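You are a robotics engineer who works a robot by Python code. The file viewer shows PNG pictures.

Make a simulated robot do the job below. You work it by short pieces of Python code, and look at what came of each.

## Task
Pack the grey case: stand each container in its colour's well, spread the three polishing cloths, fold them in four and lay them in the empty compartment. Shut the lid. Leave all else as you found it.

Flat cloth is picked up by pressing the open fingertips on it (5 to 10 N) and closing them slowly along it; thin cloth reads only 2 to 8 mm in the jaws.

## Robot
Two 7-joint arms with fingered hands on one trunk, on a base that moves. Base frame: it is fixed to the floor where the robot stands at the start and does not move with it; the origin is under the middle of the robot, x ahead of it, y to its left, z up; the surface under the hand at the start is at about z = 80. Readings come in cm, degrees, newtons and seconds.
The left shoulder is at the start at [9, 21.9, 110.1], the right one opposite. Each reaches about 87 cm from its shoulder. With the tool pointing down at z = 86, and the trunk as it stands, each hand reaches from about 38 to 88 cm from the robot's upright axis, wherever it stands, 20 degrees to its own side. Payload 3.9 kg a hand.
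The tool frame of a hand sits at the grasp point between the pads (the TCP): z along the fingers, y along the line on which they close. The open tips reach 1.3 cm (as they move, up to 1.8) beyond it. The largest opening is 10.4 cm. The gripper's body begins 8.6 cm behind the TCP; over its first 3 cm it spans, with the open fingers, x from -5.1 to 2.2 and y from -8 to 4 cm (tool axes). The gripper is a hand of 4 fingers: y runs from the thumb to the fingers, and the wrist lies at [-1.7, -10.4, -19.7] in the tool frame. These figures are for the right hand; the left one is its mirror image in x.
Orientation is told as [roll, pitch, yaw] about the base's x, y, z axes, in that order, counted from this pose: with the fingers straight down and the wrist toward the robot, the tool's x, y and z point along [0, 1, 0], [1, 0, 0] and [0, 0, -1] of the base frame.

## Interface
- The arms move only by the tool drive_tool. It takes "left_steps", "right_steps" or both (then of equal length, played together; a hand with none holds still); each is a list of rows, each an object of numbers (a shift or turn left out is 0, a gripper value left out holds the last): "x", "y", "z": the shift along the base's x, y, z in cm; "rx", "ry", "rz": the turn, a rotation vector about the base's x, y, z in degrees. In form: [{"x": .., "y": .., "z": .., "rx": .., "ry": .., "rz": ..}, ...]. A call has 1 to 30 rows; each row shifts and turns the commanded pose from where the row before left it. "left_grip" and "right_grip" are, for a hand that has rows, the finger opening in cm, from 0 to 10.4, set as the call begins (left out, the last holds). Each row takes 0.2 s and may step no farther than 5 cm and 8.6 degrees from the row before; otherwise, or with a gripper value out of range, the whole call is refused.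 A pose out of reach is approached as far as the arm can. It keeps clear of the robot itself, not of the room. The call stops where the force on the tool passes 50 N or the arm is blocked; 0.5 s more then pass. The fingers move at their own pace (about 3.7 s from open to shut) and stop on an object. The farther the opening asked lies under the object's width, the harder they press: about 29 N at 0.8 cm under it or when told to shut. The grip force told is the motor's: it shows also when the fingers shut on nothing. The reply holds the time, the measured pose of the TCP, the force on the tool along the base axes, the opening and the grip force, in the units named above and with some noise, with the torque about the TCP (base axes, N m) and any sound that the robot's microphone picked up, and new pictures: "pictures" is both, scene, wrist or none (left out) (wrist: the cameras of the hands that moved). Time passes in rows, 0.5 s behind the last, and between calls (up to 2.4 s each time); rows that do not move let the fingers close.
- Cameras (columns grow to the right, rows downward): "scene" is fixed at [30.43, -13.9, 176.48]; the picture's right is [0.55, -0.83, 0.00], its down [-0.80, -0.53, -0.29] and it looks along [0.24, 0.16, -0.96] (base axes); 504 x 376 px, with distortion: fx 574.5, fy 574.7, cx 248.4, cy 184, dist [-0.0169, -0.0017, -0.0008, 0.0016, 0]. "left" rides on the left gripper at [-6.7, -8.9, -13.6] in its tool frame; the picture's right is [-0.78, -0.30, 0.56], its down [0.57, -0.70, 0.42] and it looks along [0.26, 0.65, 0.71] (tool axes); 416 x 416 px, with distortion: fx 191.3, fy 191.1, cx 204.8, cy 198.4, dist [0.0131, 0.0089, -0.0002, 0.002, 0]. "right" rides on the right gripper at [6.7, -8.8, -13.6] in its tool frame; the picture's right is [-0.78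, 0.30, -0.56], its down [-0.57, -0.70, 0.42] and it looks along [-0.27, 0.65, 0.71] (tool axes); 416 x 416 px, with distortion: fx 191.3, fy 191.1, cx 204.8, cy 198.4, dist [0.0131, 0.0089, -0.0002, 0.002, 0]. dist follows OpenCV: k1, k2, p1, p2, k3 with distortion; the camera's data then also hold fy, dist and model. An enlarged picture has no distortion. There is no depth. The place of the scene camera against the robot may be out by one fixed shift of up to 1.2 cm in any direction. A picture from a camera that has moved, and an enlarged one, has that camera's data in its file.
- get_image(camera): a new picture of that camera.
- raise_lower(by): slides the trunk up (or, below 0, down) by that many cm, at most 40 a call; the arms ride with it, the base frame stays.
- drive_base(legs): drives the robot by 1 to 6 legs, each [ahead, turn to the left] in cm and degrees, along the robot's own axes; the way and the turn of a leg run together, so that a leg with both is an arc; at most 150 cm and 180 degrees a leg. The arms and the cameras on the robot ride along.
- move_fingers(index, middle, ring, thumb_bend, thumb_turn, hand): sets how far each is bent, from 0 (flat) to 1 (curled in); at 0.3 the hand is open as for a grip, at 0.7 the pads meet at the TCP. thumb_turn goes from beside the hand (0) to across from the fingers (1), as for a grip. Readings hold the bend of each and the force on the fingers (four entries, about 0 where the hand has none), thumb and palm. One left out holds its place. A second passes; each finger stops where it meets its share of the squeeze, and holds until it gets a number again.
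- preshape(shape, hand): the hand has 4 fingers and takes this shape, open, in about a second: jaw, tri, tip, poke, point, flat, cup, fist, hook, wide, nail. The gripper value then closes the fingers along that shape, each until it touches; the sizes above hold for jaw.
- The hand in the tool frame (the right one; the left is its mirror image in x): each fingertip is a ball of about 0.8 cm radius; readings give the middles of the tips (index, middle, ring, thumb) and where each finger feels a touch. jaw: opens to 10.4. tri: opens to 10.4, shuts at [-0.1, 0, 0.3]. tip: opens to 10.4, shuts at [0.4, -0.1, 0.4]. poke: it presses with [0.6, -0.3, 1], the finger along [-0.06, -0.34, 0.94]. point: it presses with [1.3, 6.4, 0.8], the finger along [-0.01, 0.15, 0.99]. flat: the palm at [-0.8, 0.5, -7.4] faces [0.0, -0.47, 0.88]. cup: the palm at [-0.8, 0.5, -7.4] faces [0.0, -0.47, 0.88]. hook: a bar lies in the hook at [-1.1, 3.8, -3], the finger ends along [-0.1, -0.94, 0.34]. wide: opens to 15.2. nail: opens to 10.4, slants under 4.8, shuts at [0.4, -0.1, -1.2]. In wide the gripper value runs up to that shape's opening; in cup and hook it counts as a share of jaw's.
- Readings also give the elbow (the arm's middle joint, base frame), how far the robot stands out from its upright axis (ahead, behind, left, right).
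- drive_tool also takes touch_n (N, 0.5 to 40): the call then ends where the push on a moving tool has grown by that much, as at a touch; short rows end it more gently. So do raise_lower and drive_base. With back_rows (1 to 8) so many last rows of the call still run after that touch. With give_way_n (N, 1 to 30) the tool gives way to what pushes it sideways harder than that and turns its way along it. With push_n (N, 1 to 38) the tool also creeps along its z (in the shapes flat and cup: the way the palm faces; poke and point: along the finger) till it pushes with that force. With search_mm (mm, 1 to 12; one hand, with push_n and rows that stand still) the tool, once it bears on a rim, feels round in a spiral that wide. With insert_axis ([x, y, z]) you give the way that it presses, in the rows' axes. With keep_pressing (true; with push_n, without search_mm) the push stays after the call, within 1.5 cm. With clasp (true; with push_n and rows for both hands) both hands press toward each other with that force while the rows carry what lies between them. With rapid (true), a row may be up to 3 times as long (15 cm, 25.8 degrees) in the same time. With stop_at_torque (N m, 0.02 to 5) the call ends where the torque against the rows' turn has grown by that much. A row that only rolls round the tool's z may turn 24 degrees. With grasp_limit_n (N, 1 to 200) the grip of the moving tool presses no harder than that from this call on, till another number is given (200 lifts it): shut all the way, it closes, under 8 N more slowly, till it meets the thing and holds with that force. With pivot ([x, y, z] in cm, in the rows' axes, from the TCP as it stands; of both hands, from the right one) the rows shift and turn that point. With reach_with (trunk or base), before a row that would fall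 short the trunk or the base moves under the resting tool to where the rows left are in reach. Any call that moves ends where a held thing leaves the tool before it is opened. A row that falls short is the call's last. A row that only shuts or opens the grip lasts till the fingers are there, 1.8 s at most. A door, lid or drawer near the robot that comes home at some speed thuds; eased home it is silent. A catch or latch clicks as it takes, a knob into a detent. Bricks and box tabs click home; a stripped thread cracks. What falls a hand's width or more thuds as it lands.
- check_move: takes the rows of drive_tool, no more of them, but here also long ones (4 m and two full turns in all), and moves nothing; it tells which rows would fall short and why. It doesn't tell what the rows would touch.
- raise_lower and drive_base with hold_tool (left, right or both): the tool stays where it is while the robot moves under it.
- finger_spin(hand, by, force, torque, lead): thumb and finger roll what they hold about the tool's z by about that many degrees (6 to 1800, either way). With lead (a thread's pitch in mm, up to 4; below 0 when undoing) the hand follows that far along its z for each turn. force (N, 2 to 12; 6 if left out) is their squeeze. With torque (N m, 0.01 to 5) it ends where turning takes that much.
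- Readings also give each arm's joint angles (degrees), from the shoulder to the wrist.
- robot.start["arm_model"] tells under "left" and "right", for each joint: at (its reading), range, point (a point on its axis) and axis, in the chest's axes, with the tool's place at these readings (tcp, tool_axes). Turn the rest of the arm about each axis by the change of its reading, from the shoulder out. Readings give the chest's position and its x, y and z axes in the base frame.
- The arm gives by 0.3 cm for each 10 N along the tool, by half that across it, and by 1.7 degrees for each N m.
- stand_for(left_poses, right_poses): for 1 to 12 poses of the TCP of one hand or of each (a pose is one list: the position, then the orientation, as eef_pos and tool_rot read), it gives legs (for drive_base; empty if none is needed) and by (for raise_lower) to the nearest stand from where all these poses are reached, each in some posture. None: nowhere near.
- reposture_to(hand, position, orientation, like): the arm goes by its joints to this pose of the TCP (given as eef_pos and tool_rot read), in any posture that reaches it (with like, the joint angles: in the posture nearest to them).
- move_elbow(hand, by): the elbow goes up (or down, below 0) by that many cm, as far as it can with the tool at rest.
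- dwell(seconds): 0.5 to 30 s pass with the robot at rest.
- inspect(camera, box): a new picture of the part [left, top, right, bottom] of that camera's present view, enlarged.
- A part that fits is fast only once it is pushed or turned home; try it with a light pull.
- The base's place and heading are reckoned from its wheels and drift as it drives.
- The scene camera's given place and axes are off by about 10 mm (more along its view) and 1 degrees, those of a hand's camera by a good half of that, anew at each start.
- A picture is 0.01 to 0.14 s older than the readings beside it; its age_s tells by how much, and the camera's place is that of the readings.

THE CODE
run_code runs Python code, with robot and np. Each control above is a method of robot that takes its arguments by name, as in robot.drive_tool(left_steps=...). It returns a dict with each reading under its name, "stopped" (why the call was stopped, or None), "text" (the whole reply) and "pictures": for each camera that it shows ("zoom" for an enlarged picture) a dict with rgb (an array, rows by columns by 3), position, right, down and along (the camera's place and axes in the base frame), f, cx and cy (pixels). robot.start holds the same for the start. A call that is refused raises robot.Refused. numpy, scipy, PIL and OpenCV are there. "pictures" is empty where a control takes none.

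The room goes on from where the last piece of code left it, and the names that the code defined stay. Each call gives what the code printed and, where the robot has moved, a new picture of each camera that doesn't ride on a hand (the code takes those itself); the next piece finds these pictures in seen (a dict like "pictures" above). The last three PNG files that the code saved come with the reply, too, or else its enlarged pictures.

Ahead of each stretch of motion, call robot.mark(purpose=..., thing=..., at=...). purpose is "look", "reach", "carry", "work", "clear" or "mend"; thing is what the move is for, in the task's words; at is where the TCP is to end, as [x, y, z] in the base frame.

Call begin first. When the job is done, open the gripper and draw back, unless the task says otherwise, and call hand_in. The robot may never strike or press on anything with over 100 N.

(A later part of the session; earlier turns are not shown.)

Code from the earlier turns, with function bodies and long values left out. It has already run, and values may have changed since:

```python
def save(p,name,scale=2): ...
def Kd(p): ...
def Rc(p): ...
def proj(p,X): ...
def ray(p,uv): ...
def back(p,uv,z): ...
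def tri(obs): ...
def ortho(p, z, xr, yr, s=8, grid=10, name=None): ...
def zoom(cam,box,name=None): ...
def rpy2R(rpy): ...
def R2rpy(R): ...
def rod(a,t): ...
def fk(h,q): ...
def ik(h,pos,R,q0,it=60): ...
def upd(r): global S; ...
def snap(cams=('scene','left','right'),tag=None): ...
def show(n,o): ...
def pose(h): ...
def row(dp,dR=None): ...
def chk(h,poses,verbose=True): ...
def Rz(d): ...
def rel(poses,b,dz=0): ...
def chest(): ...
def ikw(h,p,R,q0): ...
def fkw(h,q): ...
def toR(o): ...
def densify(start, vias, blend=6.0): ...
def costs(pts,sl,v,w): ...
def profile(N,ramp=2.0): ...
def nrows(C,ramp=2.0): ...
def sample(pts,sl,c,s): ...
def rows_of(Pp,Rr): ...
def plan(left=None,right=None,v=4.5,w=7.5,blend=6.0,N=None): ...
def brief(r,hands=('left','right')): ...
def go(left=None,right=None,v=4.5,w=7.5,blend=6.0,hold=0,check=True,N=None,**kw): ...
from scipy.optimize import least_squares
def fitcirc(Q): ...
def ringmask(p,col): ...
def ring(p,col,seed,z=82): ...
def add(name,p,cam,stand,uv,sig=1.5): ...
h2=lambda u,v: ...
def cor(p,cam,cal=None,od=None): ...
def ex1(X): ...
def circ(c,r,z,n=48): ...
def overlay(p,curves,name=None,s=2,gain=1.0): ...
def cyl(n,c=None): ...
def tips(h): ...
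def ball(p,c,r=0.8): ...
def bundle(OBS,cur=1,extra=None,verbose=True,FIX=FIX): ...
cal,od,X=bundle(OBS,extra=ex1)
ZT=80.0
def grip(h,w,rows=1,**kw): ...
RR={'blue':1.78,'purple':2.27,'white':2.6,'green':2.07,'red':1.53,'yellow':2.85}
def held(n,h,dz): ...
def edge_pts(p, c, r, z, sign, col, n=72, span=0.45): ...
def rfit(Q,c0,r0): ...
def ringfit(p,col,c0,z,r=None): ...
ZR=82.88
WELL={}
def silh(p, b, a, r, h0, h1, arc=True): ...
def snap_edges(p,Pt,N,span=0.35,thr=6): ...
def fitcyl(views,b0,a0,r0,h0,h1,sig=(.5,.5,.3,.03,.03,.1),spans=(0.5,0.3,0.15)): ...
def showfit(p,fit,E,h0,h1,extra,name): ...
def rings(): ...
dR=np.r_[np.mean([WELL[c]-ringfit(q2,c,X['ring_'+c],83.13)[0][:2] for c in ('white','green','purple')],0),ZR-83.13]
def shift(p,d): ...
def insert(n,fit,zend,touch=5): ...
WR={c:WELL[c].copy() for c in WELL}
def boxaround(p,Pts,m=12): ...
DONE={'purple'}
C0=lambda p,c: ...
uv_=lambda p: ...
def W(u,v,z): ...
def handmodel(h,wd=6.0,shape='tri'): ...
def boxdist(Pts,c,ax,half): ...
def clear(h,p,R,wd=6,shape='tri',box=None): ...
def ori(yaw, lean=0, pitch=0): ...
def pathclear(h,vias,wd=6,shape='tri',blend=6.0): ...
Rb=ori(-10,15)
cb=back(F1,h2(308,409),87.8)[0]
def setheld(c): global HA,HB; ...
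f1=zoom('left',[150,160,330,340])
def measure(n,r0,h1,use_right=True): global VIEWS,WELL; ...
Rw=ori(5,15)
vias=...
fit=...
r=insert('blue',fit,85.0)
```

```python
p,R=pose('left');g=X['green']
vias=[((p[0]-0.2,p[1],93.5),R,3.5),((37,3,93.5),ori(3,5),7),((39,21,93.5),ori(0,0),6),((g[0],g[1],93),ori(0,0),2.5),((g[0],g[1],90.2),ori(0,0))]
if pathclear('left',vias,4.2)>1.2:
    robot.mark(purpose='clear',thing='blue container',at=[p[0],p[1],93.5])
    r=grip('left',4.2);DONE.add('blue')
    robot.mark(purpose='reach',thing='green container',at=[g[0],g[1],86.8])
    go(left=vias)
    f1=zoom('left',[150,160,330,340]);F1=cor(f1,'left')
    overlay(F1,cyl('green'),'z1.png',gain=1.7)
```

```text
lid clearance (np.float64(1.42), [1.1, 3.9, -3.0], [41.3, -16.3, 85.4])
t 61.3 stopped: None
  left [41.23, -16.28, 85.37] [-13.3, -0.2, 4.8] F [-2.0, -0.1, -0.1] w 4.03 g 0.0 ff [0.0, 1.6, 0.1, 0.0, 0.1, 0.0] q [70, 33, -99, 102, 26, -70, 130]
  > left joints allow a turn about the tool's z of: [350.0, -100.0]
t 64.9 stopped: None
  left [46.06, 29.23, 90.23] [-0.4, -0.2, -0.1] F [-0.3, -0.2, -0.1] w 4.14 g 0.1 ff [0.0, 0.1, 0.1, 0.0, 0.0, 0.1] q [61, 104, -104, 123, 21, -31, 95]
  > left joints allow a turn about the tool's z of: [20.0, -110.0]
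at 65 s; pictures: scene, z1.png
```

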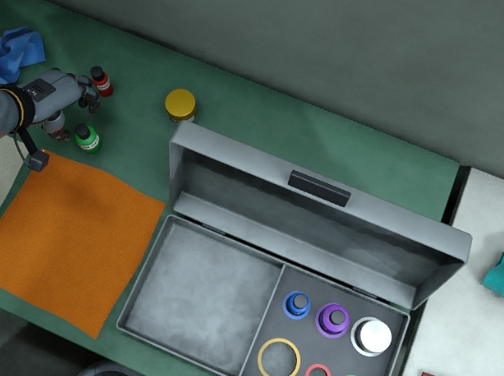

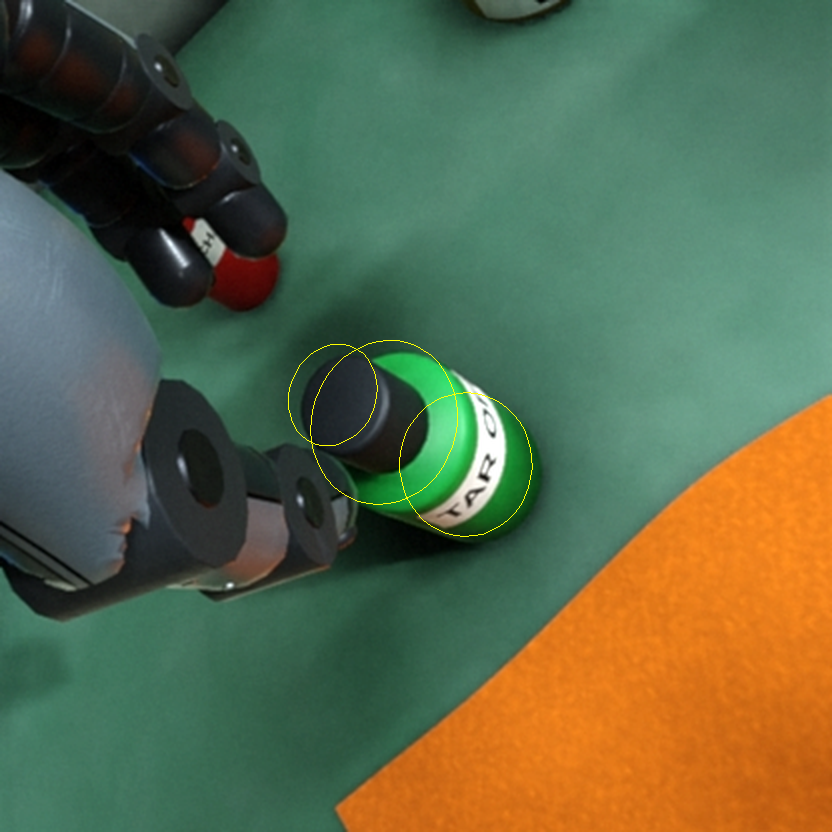

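```python
cg=back(F1,h2(346,404),87.1)[0];print(cg,back(F1,h2(334,807),80.1)-X['or_fl'])
robot.mark(purpose='reach',thing='green container',at=[cg[0]+0.1,cg[1],86.7])
go(left=[((cg[0]+0.12,cg[1],89),ori(0),0.8),((cg[0]+0.12,cg[1],86.7),ori(0))],v=1.6)
r=grip('left',0,grasp_limit_n=12);print(r['left_fingertips']);setheld(cg)
f1=zoom('left',[150,160,330,340])
overlay(cor(f1,'left'),cyl('green',cg),'z1.png',gain=1.7)
```

```text
[45.70857705 28.92475659 87.1       ] [[-0.32331539 -0.27015541 -0.05919721]]
t 66.2 stopped: None
  left [45.9, 28.8, 86.68] [0.1, 0.0, 0.0] F [0.0, 0.3, -0.1] w 4.14 g 0.0 ff [0.0, 0.0, 0.0, 0.1, 0.0, 0.0] q [61, 99, -109, 118, 13, -31, 104]
  > left joints allow a turn about the tool's z of: [360.0, -110.0]
t 68.1 stopped: None
  left [45.85, 28.8, 86.68] [0.0, 0.1, 0.0] F [-0.1, 0.0, -0.1] w 1.44 g 8.3 ff [3.4, 2.6, 0.0, 0.1, 5.9, 0.0] q [61, 99, -109, 118, 13, -31, 103]
  > left joints allow a turn about the tool's z of: [360.0, -110.0]
[[-0.77, 1.17, 0.37], [1.07, 1.36, 0.39], [2.96, -0.77, -5.8], [-0.04, -1.99, 0.33]]
at 68 s; pictures: scene, z1.png
```

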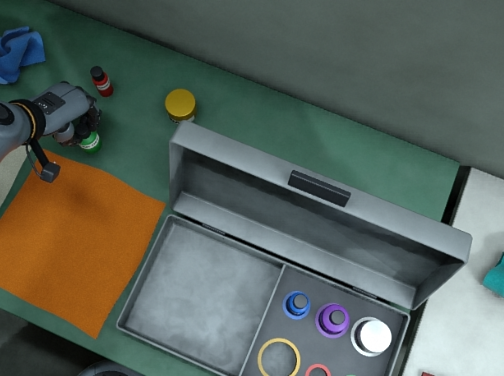

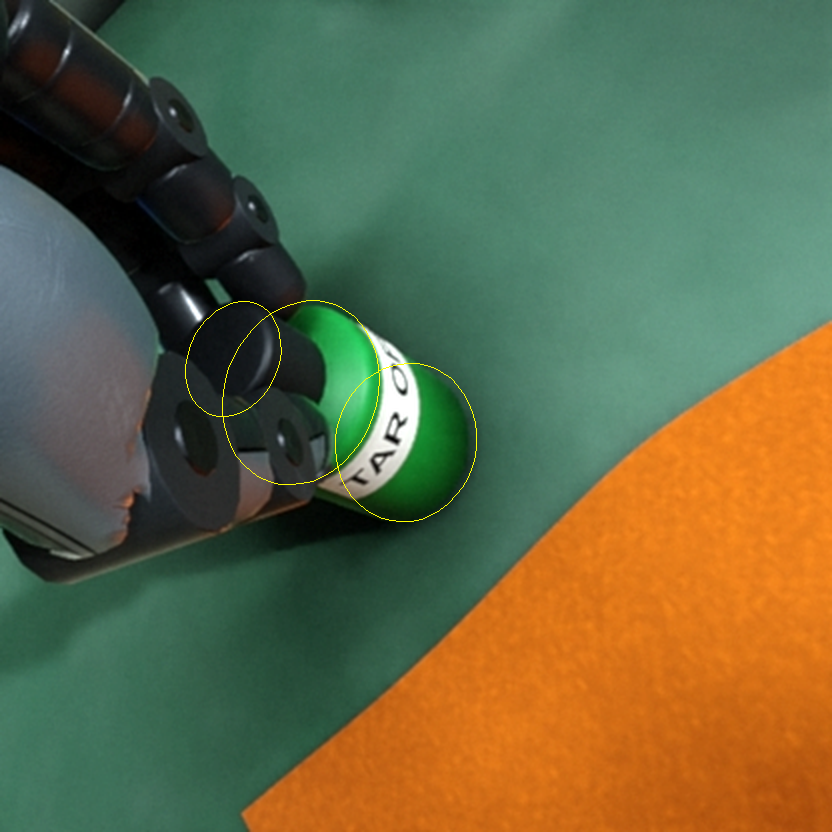

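```python
wg=WELL['green']
vias=[((45,28.5,94.5),ori(0),3.5),((37.5,16,94.5),ori(-3),6),((34.5,-10,95),ori(-8),8),((wg[0],wg[1]-0.2,94.8),ori(-10),2.5),((wg[0],wg[1]-0.2,91.4),ori(-10))]
if pathclear('left',vias,2)>1.2:
    robot.mark(purpose='carry',thing='green container',at=[wg[0],wg[1],87.4])
    go(left=vias,hold=1)
    fit=measure('green',1.85,3.8)
```

```text
lid clearance (np.float64(4.18), [-1.1, 3.5, -3.0], [37.1, 12.1, 94.6])
t 72.7 stopped: None
  left [34.57, -30.61, 91.4] [0.3, -0.2, -9.8] F [0.0, 0.0, -0.8] w 1.37 g 8.1 ff [4.5, 3.6, 0.0, 0.0, 7.7, 0.0] q [98, 6, -106, 84, 59, -68, 117]
  > left joints allow a turn about the tool's z of: [70.0, -30.0]
 ring green [ 0.01 -0.03] 0.02 31
 ring red [ 0.06 -0.03] -0.04 72
 ring yellow [ 0.01 -0.07] -0.04 72
model [ 34.49 -30.43  84.72] fit [array([ 34.308, -30.314,  85.203]), array([ 0.005, -0.03 ,  1.   ]), np.float64(1.823)] well [ 34.57 -30.44]
at 73 s; pictures: scene, z1.png, z2.png
```

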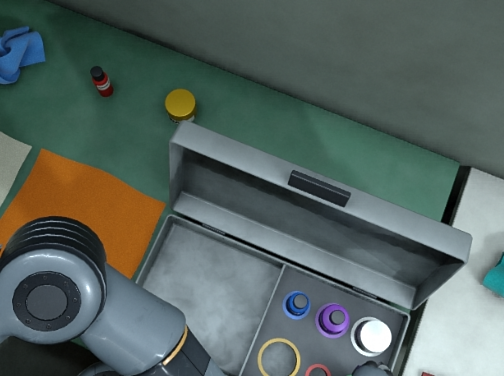

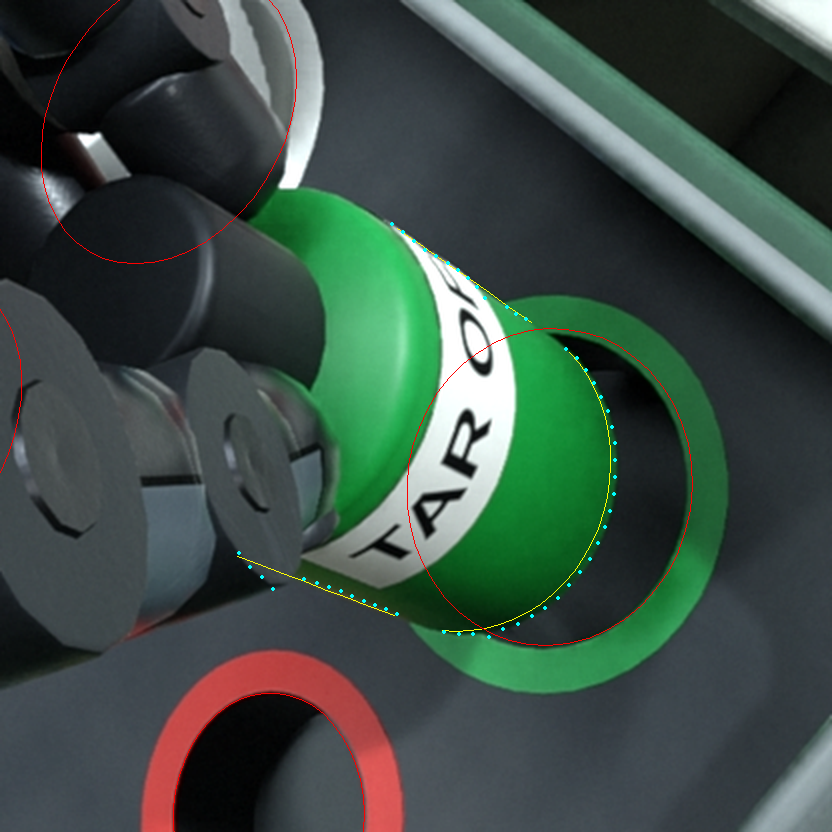

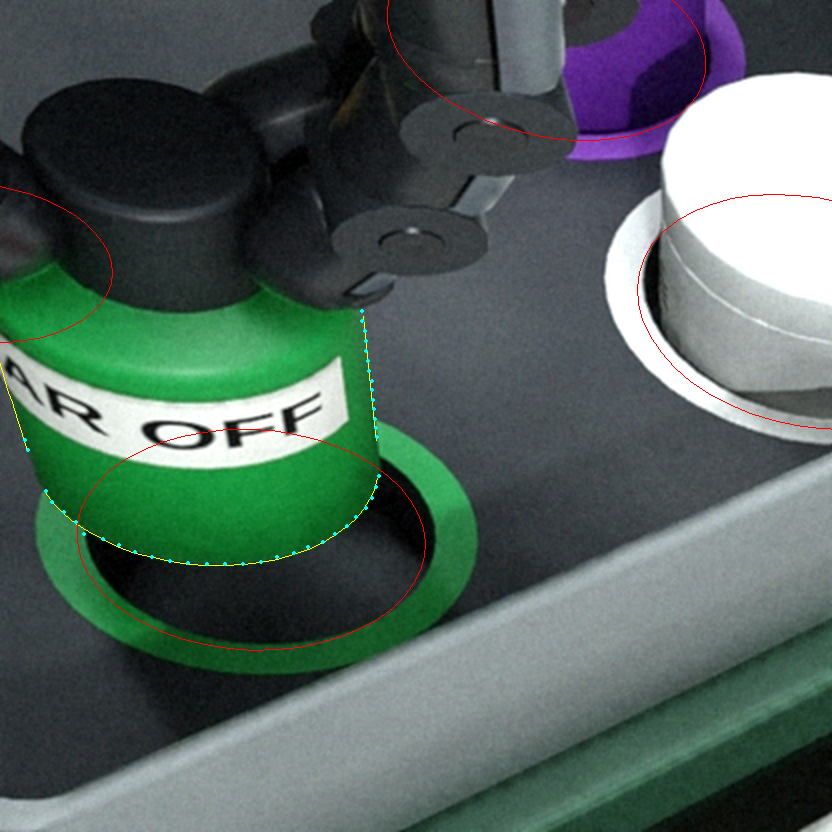

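```python
def refit(n,r0,h1,fit,span=None):
    vl,vr=VIEWS
    def rf(p):
        c=WELL[n].copy()
        for sp in (0.35,0.25):
            uv=edge_pts(p,c,RR[n],ZR,+1,n,span=sp);uo=edge_pts(p,c,RR[n]+0.53,ZR,-1,n,span=sp)
            Qi=back(p,uv,ZR)[:,:2];Qo=back(p,uo,ZR)[:,:2]
            s=least_squares(lambda x:np.r_[np.linalg.norm(Qi-x[:2],axis=1)-x[2],np.linalg.norm(Qo-x[:2],axis=1)-x[3],(x[2]-RR[n])*0.5],np.r_[c,RR[n],RR[n]+.53],loss='cauchy',f_scale=0.03);c=s.x[:2]
        print('  ring',np.round(s.x,3),len(uv),len(uo));return c
    cl=rf(vl);cr=rf(vr);WELL[n]=cl;vr=shift(vr,np.r_[cl-cr,0]);VIEWS[1]=vr
    fit,E=fitcyl([vl,vr],fit[0],fit[1],r0,0.5,h1,sig=(.3,.3,.3,.03,.03,.06),spans=(0.3,0.15))
    print('fit',[np.round(f,3) for f in fit],'well',np.round(WELL[n],2))
    for i,v in enumerate([vl,vr]): showfit(v,fit,E[i],0.5,h1,rings(),'z%d.png'%(i+1))
    return fit
fit=refit('green',1.82,3.8,fit)
```

```text
ring [ 34.549 -30.371   1.939   2.404] 30 28
  ring [ 34.716 -30.341   1.991   2.47 ] 20 27
fit [array([ 34.178, -30.387,  85.251]), array([-0.001, -0.033,  0.999]), np.float64(1.784)] well [ 34.55 -30.37]
at 73 s; pictures: z1.png, z2.png
```

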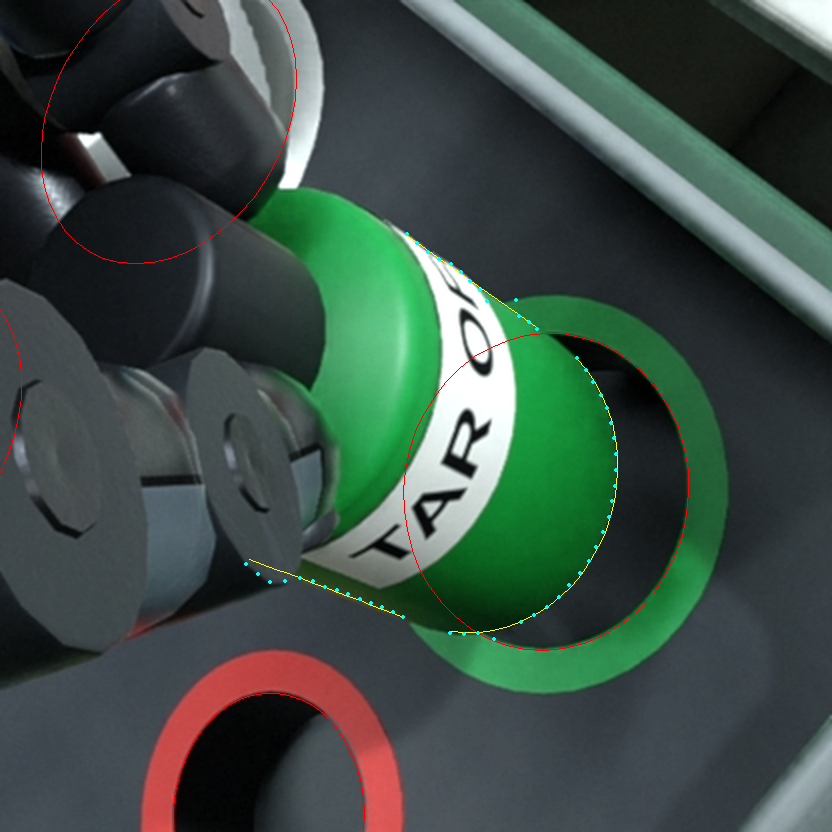

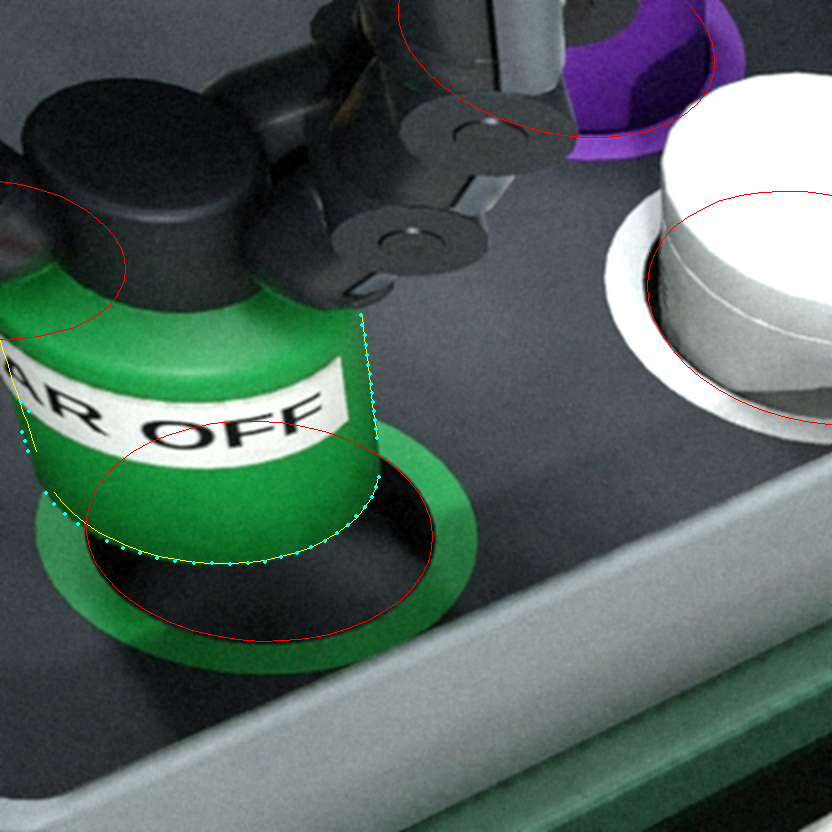

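```python
r=insert('green',fit,86.7)
zoom('right',[0,110,90,200],'z2.png');zoom('left',[175,200,295,320],'z1.png');
```

```text
t 75.6 stopped: stopped in row 10 (left hand): the force on the tool changed by as much as was asked; the commanded pose now lies on the row's line, as far along as the tool got
  left [35.0, -30.43, 87.22] [-1.6, -0.3, -10.1] F [-0.2, 0.0, -0.1] w 1.25 g 11.2 ff [6.5, 5.0, 0.0, 0.1, 10.9, 0.0] q [93, 4, -109, 81, 53, -65, 120]
  > left joints allow a turn about the tool's z of: [120.0, -30.0]
  > stopped in row 10 (left hand): the force on the tool changed by as much as was asked; the commanded pose now lies on the row's line, as far along as the tool got
aim [ 34.95 -30.39  90.03]
at 76 s; pictures: scene, z2.png, z1.png
```

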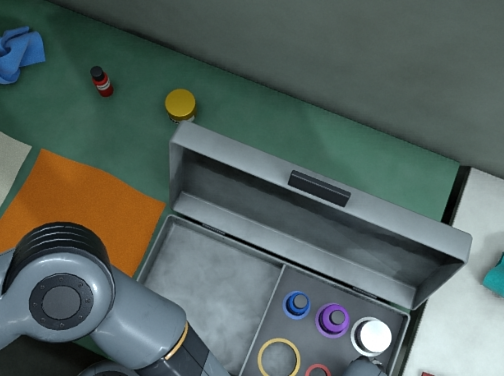

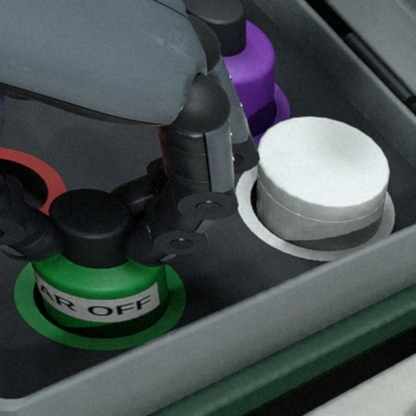

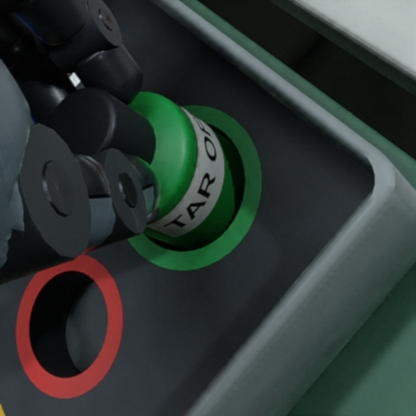

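```python
p,R=pose('left');g=X['yellow']+[-0.3,-0.2,0];Ry=ori(-38)
vias=[((p[0],p[1],93.5),R,3.5),((35,5,93.5),ori(-12),8),((43,23,93.5),ori(-25),6),((56,22.5,92),Ry,3),((g[0],g[1],90),Ry,1.5),((g[0],g[1],87.5),Ry)]
if pathclear('left',vias,7)>1.5:
    robot.mark(purpose='clear',thing='green container',at=[p[0],p[1],93.5])
    r=grip('left',3.6);DONE.add('green')
    robot.mark(purpose='reach',thing='yellow container',at=[g[0],g[1],83.7])
    st=plan(left=vias);rows=st['left_steps']
    t=robot.check_move(**st)['text'];print(t)
    if 'fall short' not in t:
        # open wider only once the hand has risen clear
        r=upd(robot.drive_tool(left_steps=rows,left_grip=4.6));brief(r,['left'])
        f1=zoom('left',[150,160,330,340]);F1=cor(f1,'left')
        overlay(F1,cyl('yellow'),'z1.png',gain=1.7)
```

```text
lid clearance (np.float64(1.28), [-1.1, 5.3, -3.0], [38.6, 13.0, 93.5])
at 76 s; pictures: none, as the robot has not moved
```

```python
vias=[((p[0],p[1],93.5),R,3.5),((34.5,9,93),ori(-12),7),((42,24,93),ori(-25),6),((56,23,92),Ry,3),((g[0],g[1],90),Ry,1.5),((g[0],g[1],87.5),Ry)]
if pathclear('left',vias,7)>1.5:
    robot.mark(purpose='clear',thing='green container',at=[p[0],p[1],93.5])
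    r=grip('left',3.6);DONE.add('green')
    p,R=pose('left')
    robot.mark(purpose='reach',thing='yellow container',at=[g[0],g[1],83.7])
    st=plan(left=vias);rows=st['left_steps']
    t=robot.check_move(**st)['text'];print(t,len(rows))
    if 'fall short' not in t:
        r=upd(robot.drive_tool(left_steps=rows,left_grip=7.0));brief(r,['left'])
        f1=zoom('left',[150,160,330,340]);F1=cor(f1,'left')
        overlay(F1,cyl('yellow'),'z1.png',gain=1.7)
        zoom('right',[0,70,130,200],'z2.png')
```

```text
lid clearance (np.float64(2.93), [-1.1, 5.3, -3.0], [36.6, 13.1, 93.0])
t 77.0 stopped: None
  left [34.99, -30.39, 87.18] [-1.7, -0.4, -10.1] F [-0.2, 0.1, -0.3] w 3.53 g 0.1 ff [0.1, 0.0, 0.0, 0.0, 0.0, 0.1] q [93, 4, -109, 81, 53, -65, 120]
  > left joints allow a turn about the tool's z of: [120.0, -30.0]
every row is in reach
left fingertips at the last pose, as now bent (base frame): [[61.2, 16.8, 87.0], [62.5, 18.4, 87.0], [61.1, 21.9, 92.9], [57.6, 20.7, 87.1]] 20
t 81.5 stopped: None
  left [59.79, 19.08, 87.46] [0.1, 0.0, -37.7] F [0.0, 0.3, -0.3] w 7.03 g 0.0 ff [0.1, 0.0, 0.0, 0.0, 0.1, 0.0] q [82, 71, -114, 88, 99, -14, 6]
  > left joints allow a turn about the tool's z of: [0.0, 0.0]
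at 82 s; pictures: scene, z1.png, z2.png
```

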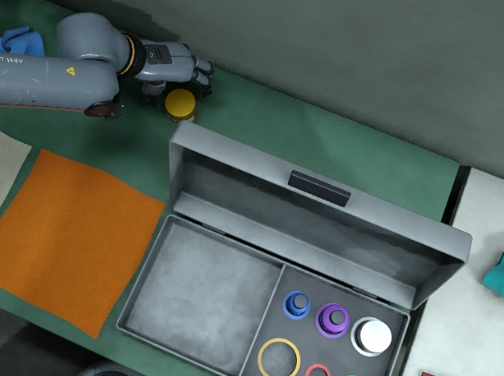

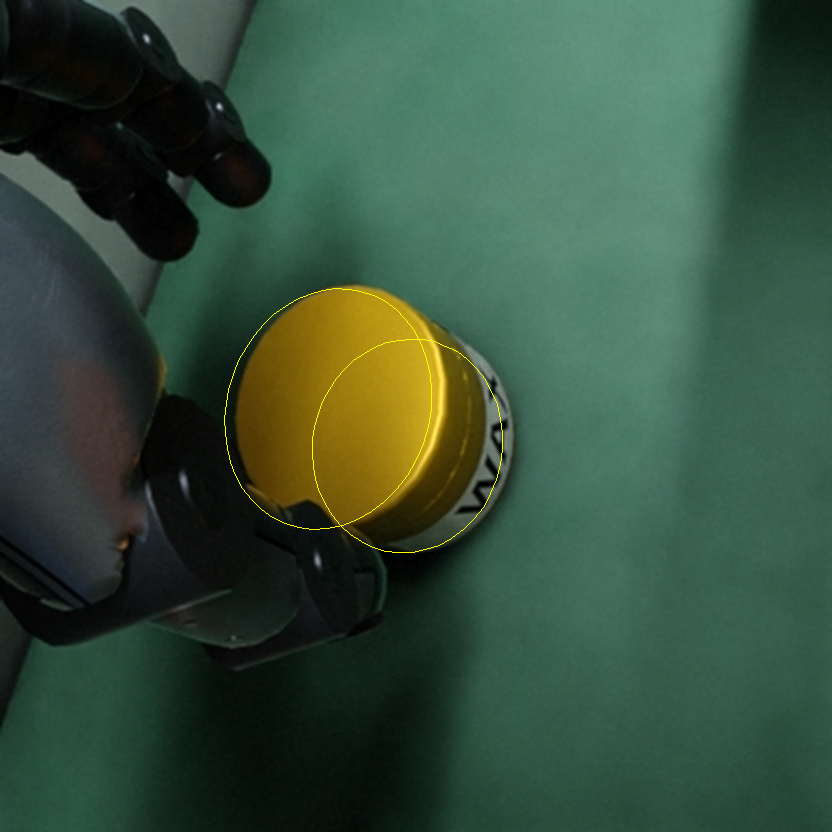

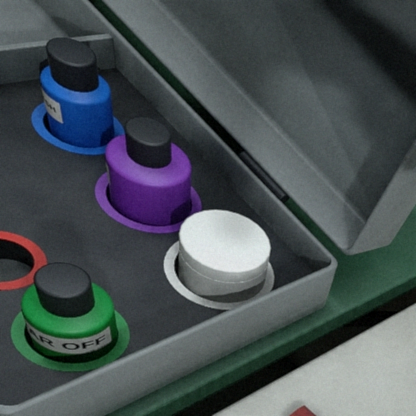

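```python
cy=back(F1,h2(341,404),83.9)[0];print(cy)
tgt=cy+0.12*Ry[:,1];tgt[2]=83.55
robot.mark(purpose='reach',thing='yellow container',at=tgt.tolist())
go(left=[(np.r_[tgt[:2],86],Ry,0.8),(tgt,Ry)],v=1.6)
r=grip('left',0,grasp_limit_n=12);print(r['left_fingertips']);setheld(cy)
f1=zoom('left',[150,160,330,340])
overlay(cor(f1,'left'),cyl('yellow',cy),'z1.png',gain=1.7)
```

```text
[59.70879887 19.11306273 83.9       ]
t 82.8 stopped: None
  left [59.8, 19.01, 83.56] [0.1, 0.1, -38.3] F [0.0, -0.2, -0.2] w 7.03 g 0.1 ff [0.0, 0.0, 0.0, 0.0, 0.0, 0.0] q [76, 67, -112, 83, 100, -11, 4]
  > left joints allow a turn about the tool's z of: [0.0, 0.0]
t 84.7 stopped: None
  left [59.81, 19.03, 83.59] [0.1, 0.0, -38.2] F [-0.3, 0.1, 0.1] w 4.37 g 12.1 ff [5.4, 6.4, 0.1, 0.0, 11.7, 0.1] q [76, 67, -112, 83, 100, -11, 4]
  > left joints allow a turn about the tool's z of: [0.0, 0.0]
[[-0.86, 2.85, 0.37], [1.12, 2.9, 0.41], [2.89, -0.74, -6.0], [-0.06, -3.4, 0.25]]
at 85 s; pictures: scene, z1.png
```

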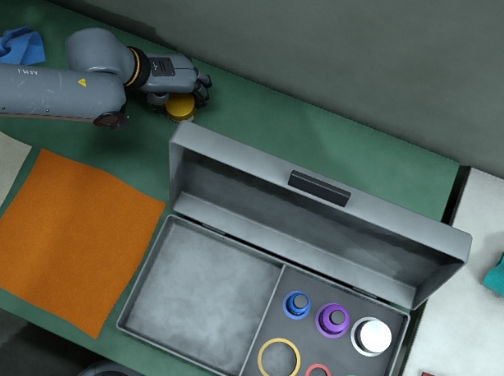

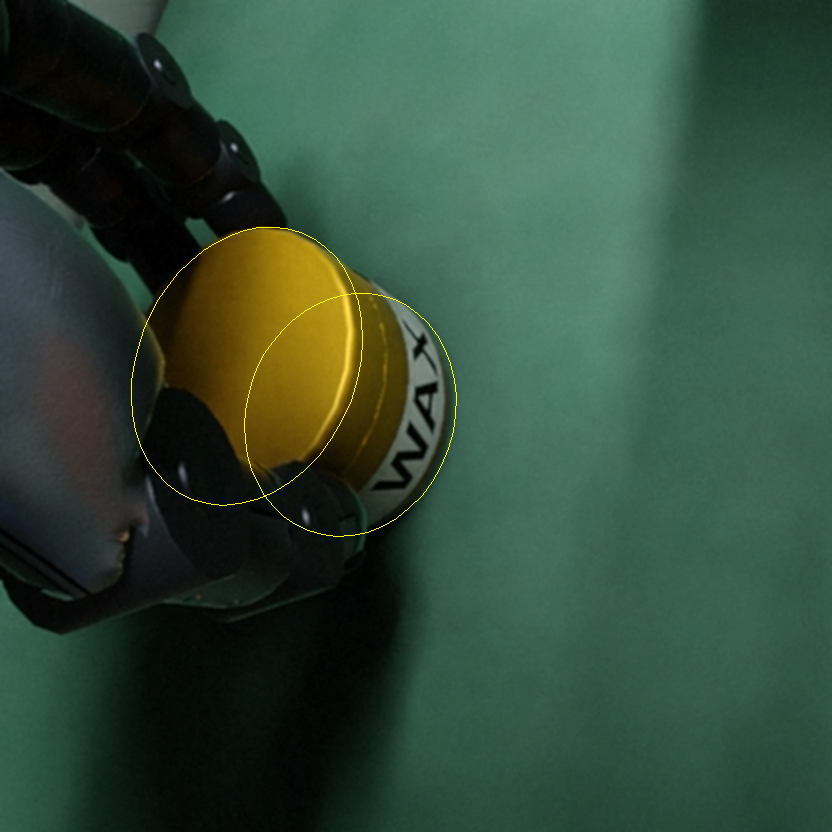

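```python
wy=WELL['yellow'];p,R=pose('left');off=-(R@HB)[:2]
vias=[((58.5,21,91),Ry,3),((55,23.5,92),Ry,4),((42,24,92.5),ori(-28),6),((34.5,9,92.5),ori(-28),7),((wy[0]+off[0],wy[1]+off[1],92),Ry,2.5),((wy[0]+off[0],wy[1]+off[1],87.9),Ry)]
if pathclear('left',vias,4.5)>1.5:
    robot.mark(purpose='carry',thing='yellow container',at=[wy[0],wy[1],84.3])
    go(left=vias,hold=1)
    fit=measure('yellow',2.58,2.6,use_right=False)
    zoom('right',[0,60,110,170],'z2.png');zoom('scene',[230,296,337,376],'z3.png')
```

```text
lid clearance (np.float64(4.03), [1.1, 4.0, -3.0], [36.3, 12.2, 92.5])
t 88.7 stopped: None
  left [32.61, -18.68, 87.84] [-0.2, 0.3, -38.0] F [-0.1, 0.0, -0.8] w 4.33 g 12.0 ff [5.5, 6.4, 0.0, 0.1, 11.8, 0.1] q [77, 35, -102, 112, 28, -60, 96]
  > left joints allow a turn about the tool's z of: [180.0, -110.0]
 ring red [-0.13  0.16] -0.04 72
model [ 32.48 -18.6   84.25] fit [array([ 32.621, -18.674,  84.613]), array([0.01 , 0.019, 1.   ]), np.float64(2.601)] well [ 32.36 -18.42]
at 89 s; pictures: scene, z1.png, z2.png, z3.png
```

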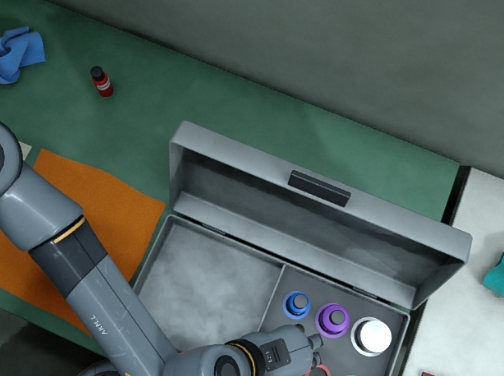

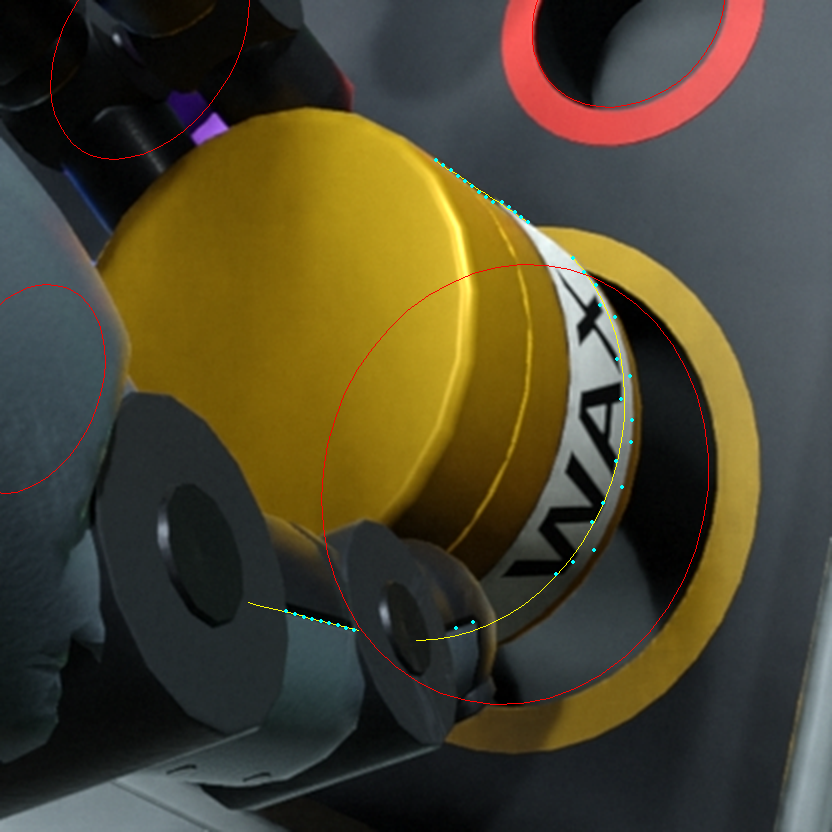

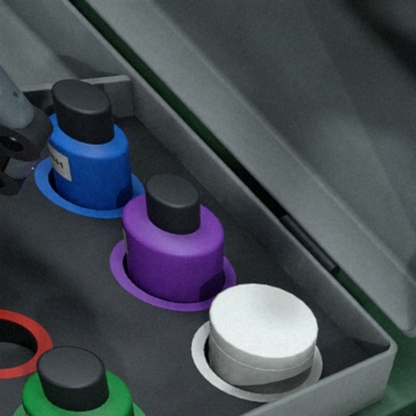

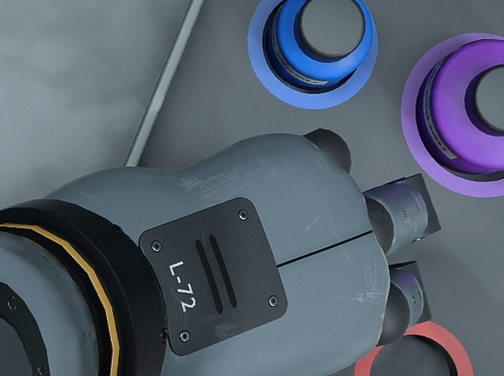

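```python
vl=VIEWS[0]
jar=[h2(*x) for x in [(600,277),(622,315),(636,360),(641,410),(637,470),(624,520),(600,565),(565,603),(530,630),(502,645)]]
gl=cor(zoom('left',[180,110,400,330],'z2.png'),'left')
p,R=pose('left');b0=p+R@HB
def fixfit(Q,r,c0): return least_squares(lambda x:np.linalg.norm(Q-x,axis=1)-r,c0[:2]).x
for z in (82.3,82.6,82.9):
    ui=edge_pts(vl,WELL['yellow'],2.8,z,+1,'yellow',span=.4);uo=edge_pts(vl,WELL['yellow'],3.3,z,-1,'yellow',span=.4)
    xi,_=rfit(back(vl,ui,z)[:,:2],WELL['yellow'],2.8);xo,_=rfit(back(vl,uo,z)[:,:2],WELL['yellow'],3.3)
    rr=ringfit(gl,'red',WELL['red'],z)[0];gg=ringfit(gl,'green',WELL['green'],z,r=2.0)
    print(z,np.round(xi,2),np.round(xo,2),len(ui),len(uo),'red',np.round(rr,2),'dist',np.linalg.norm(rr[:2]-xo[:2]).round(2),np.linalg.norm(WR['red']-WR['yellow']).round(2))
for dz in (0.1,0.3,0.5):
    Q=back(vl,jar,b0[2]+dz)[:,:2];print(dz,fixfit(Q,2.58,b0).round(2),fixfit(Q,2.52,b0).round(2),np.round(np.r_[fitcirc(Q)],2) if False else fitcirc(Q))
print(b0)
```

```text
82.3 [ 32.64 -18.4    2.91] [ 32.58 -18.51   3.32] 31 31 red [ 33.85 -25.01   1.45] dist 6.62 6.5
82.6 [ 32.51 -18.36   2.92] [ 32.42 -18.5    3.28] 29 32 red [ 33.66 -24.91   1.43] dist 6.52 6.5
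82.9 [ 32.48 -18.22   3.07] [ 32.25 -18.5    3.24] 28 30 red [ 33.46 -24.81   1.41] dist 6.43 6.5
0.1 [ 32.44 -18.6 ] [ 32.37 -18.61] (array([ 32.59472313, -18.57967833]), np.float64(2.709167896496641))
0.3 [ 32.35 -18.6 ] [ 32.28 -18.61] (array([ 32.46537584, -18.58045998]), np.float64(2.677263396924102))
0.5 [ 32.26 -18.59] [ 32.19 -18.6 ] (array([ 32.33602855, -18.58124162]), np.float64(2.6453588973510325))
[ 32.4821261  -18.60053195  84.2507697 ]
at 89 s; pictures: z2.png
```

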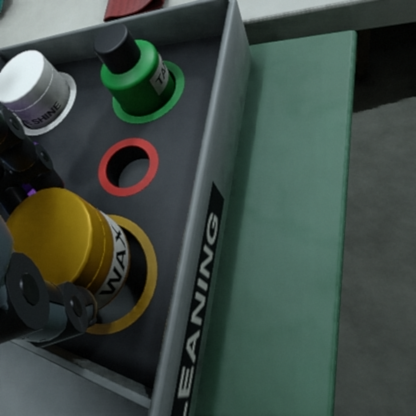

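```python
WELL['yellow']=np.array([32.39,-18.5])
rows=[{'x':-0.03,'y':0.1,'z':-0.4}]+[{'z':-0.45}]*9
r=upd(robot.drive_tool(left_steps=rows,touch_n=4));brief(r,['left'])
zoom('left',[175,190,295,310],'z1.png');
```

```text
t 91.3 stopped: stopped in row 10 (left hand): the force on the tool changed by as much as was asked; the commanded pose now lies on the row's line, as far along as the tool got
  left [32.53, -18.6, 84.3] [-0.2, 0.3, -37.9] F [-0.1, -0.2, -0.4] w 4.33 g 12.5 ff [5.7, 6.6, 0.0, 0.1, 11.8, 0.1] q [72, 33, -104, 108, 23, -58, 96]
  > left joints allow a turn about the tool's z of: [170.0, -110.0]
  > stopped in row 10 (left hand): the force on the tool changed by as much as was asked; the commanded pose now lies on the row's line, as far along as the tool got
at 91 s; pictures: scene, z1.png
```

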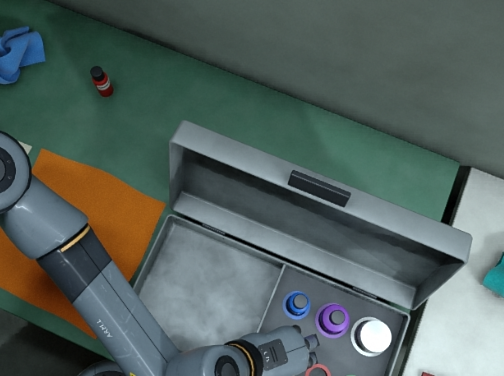

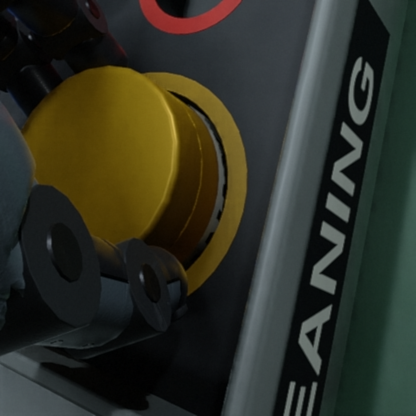

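```python
p,R=pose('left');g=X['red']+[-0.3,-0.2,0];Rr_=ori(5)
vias=[((p[0],p[1],92.5),R,4),((34.5,9,92.5),ori(-15),7),((43,26,93),ori(0),6),((g[0],g[1],93),Rr_,2.5),((g[0],g[1],90.3),Rr_)]
if pathclear('left',vias,5.1)>1.5:
    robot.mark(purpose='clear',thing='yellow container',at=[p[0],p[1],92.5])
    r=grip('left',5.2);DONE.add('yellow')
    if r['left_finger_force']<1:
        robot.mark(purpose='reach',thing='red container',at=[g[0],g[1],84.8])
        go(left=vias)
        f1=zoom('left',[150,160,330,340]);F1=cor(f1,'left')
        overlay(F1,cyl('red'),'z1.png',gain=1.7)
        zoom('scene',[230,250,420,376],'z2.png')
```

```text
lid clearance (np.float64(3.74), [-1.1, 4.4, -3.0], [36.6, 13.1, 92.6])
t 92.6 stopped: None
  left [32.5, -18.57, 84.3] [-0.2, 0.3, -37.9] F [-0.5, 0.3, -0.3] w 5.36 g 0.1 ff [0.0, 0.1, 0.0, 0.0, 0.4, 0.0] q [72, 33, -104, 108, 23, -58, 96]
  > left joints allow a turn about the tool's z of: [170.0, -110.0]
t 96.5 stopped: None
  left [55.63, 33.29, 90.27] [0.0, -0.1, 4.8] F [-0.2, 0.2, 0.1] w 5.28 g 0.1 ff [0.0, 0.1, 0.1, 0.0, 0.0, 0.0] q [74, 93, -113, 102, 40, -27, 86]
  > left joints allow a turn about the tool's z of: [20.0, -150.0]
at 96 s; pictures: scene, z1.png, z2.png
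```

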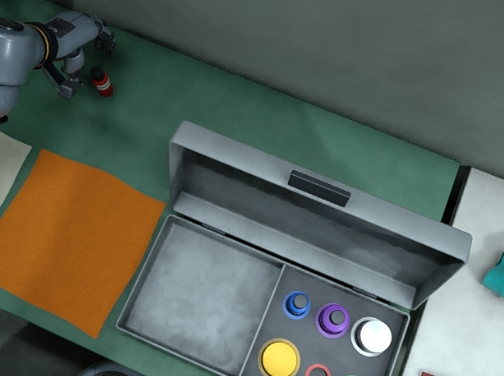

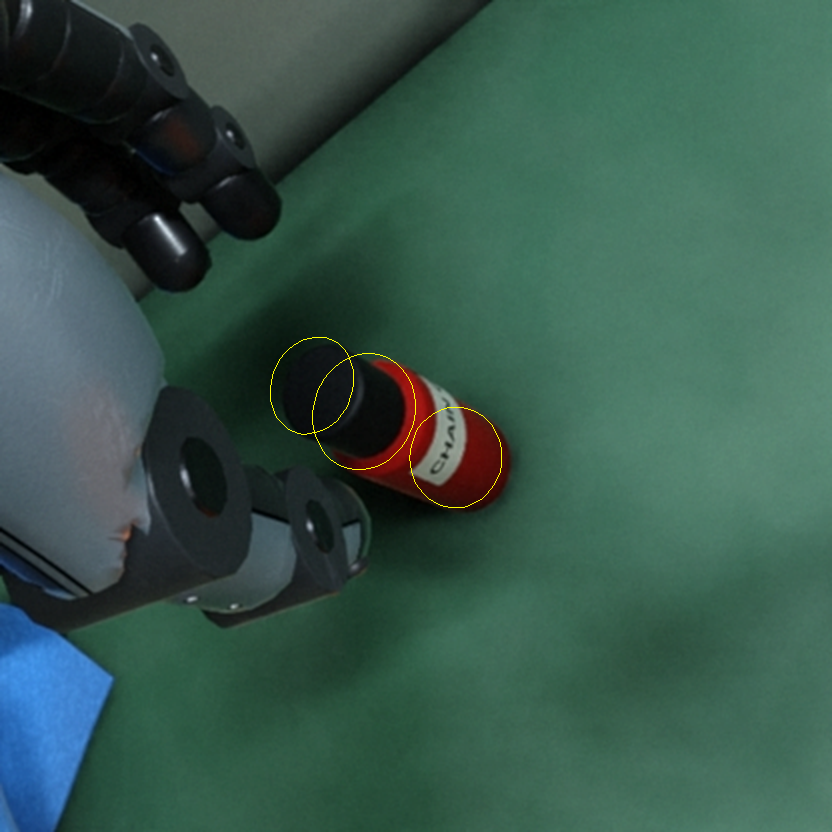

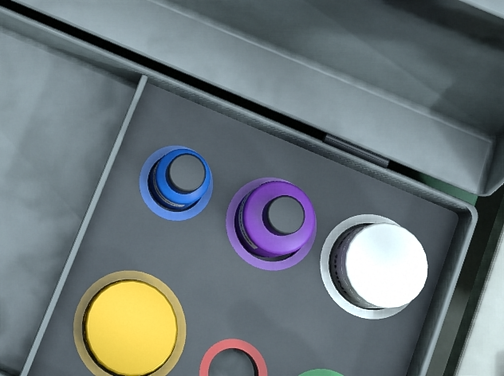

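```python
cr_=back(F1,h2(324,392),87.5)[0];print(cr_)
tgt=cr_+0.15*Rr_[:,1];tgt[2]=84.9
robot.mark(purpose='reach',thing='red container',at=tgt.tolist())
go(left=[(np.r_[tgt[:2],88.5],Rr_,0.8),(tgt,Rr_)],v=2)
r=grip('left',0,grasp_limit_n=12);print(r['left_fingertips']);setheld(cr_)
f1=zoom('left',[150,160,330,340])
overlay(cor(f1,'left'),cyl('red',cr_),'z3.png',gain=1.7)
if 1.5<r['left_width']<2.4:
    wr=WELL['red'];Rw=ori(0);off=-(Rw@HB)[:2]
    vias=[((54.5,33,92.5),Rr_,4),((42,24,93),Rw,6),((35,8,93),Rw,7),((wr[0]+off[0],wr[1]+off[1],93),Rw,2.5),((wr[0]+off[0],wr[1]+off[1],89.3),Rw)]
    if pathclear('left',vias,2)>1.5:
        robot.mark(purpose='carry',thing='red container',at=[wr[0],wr[1],85.6])
        go(left=vias,hold=1)
        fit=measure('red',1.3,3.8)
```

```text
[55.60968782 33.25146662 87.5       ]
t 97.7 stopped: None
  left [55.69, 33.29, 84.84] [0.1, 0.0, 4.9] F [0.0, 0.2, 0.1] w 5.28 g 0.1 ff [0.0, 0.1, 0.0, 0.0, 0.1, 0.1] q [64, 86, -109, 95, 29, -24, 96]
  > left joints allow a turn about the tool's z of: [90.0, -130.0]
t 99.8 stopped: None
  left [55.7, 33.28, 84.85] [0.1, -0.1, 4.9] F [-0.1, 0.1, -0.1] w 1.9 g 9.9 ff [4.6, 3.3, 0.1, 0.0, 8.0, 0.0] q [64, 86, -109, 95, 29, -24, 96]
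  > left joints allow a turn about the tool's z of: [90.0, -130.0]
[[-0.78, 1.5, 0.36], [1.09, 1.36, 0.32], [3.02, -0.64, -6.01], [0.02, -2.12, 0.28]]
lid clearance (np.float64(4.04), [-1.1, 3.5, -3.0], [36.9, 12.2, 93.0])
t 104.3 stopped: None
  left [33.62, -24.87, 89.29] [0.2, 0.0, 0.1] F [-0.3, 0.2, -0.6] w 1.71 g 12.3 ff [6.6, 4.6, 0.0, 0.0, 11.1, 0.1] q [87, 13, -101, 94, 50, -82, 125]
  > left joints allow a turn about the tool's z of: [170.0, -70.0]
 ring red [ 0.17 -0.09] 0.04 45
model [ 33.52 -24.88  84.44] fit [array([ 33.366, -24.859,  84.835]), array([0.004, 0.002, 1.   ]), np.float64(1.384)] well [ 33.64 -24.91]
at 104 s; pictures: scene, z3.png, z1.png, z2.png
```

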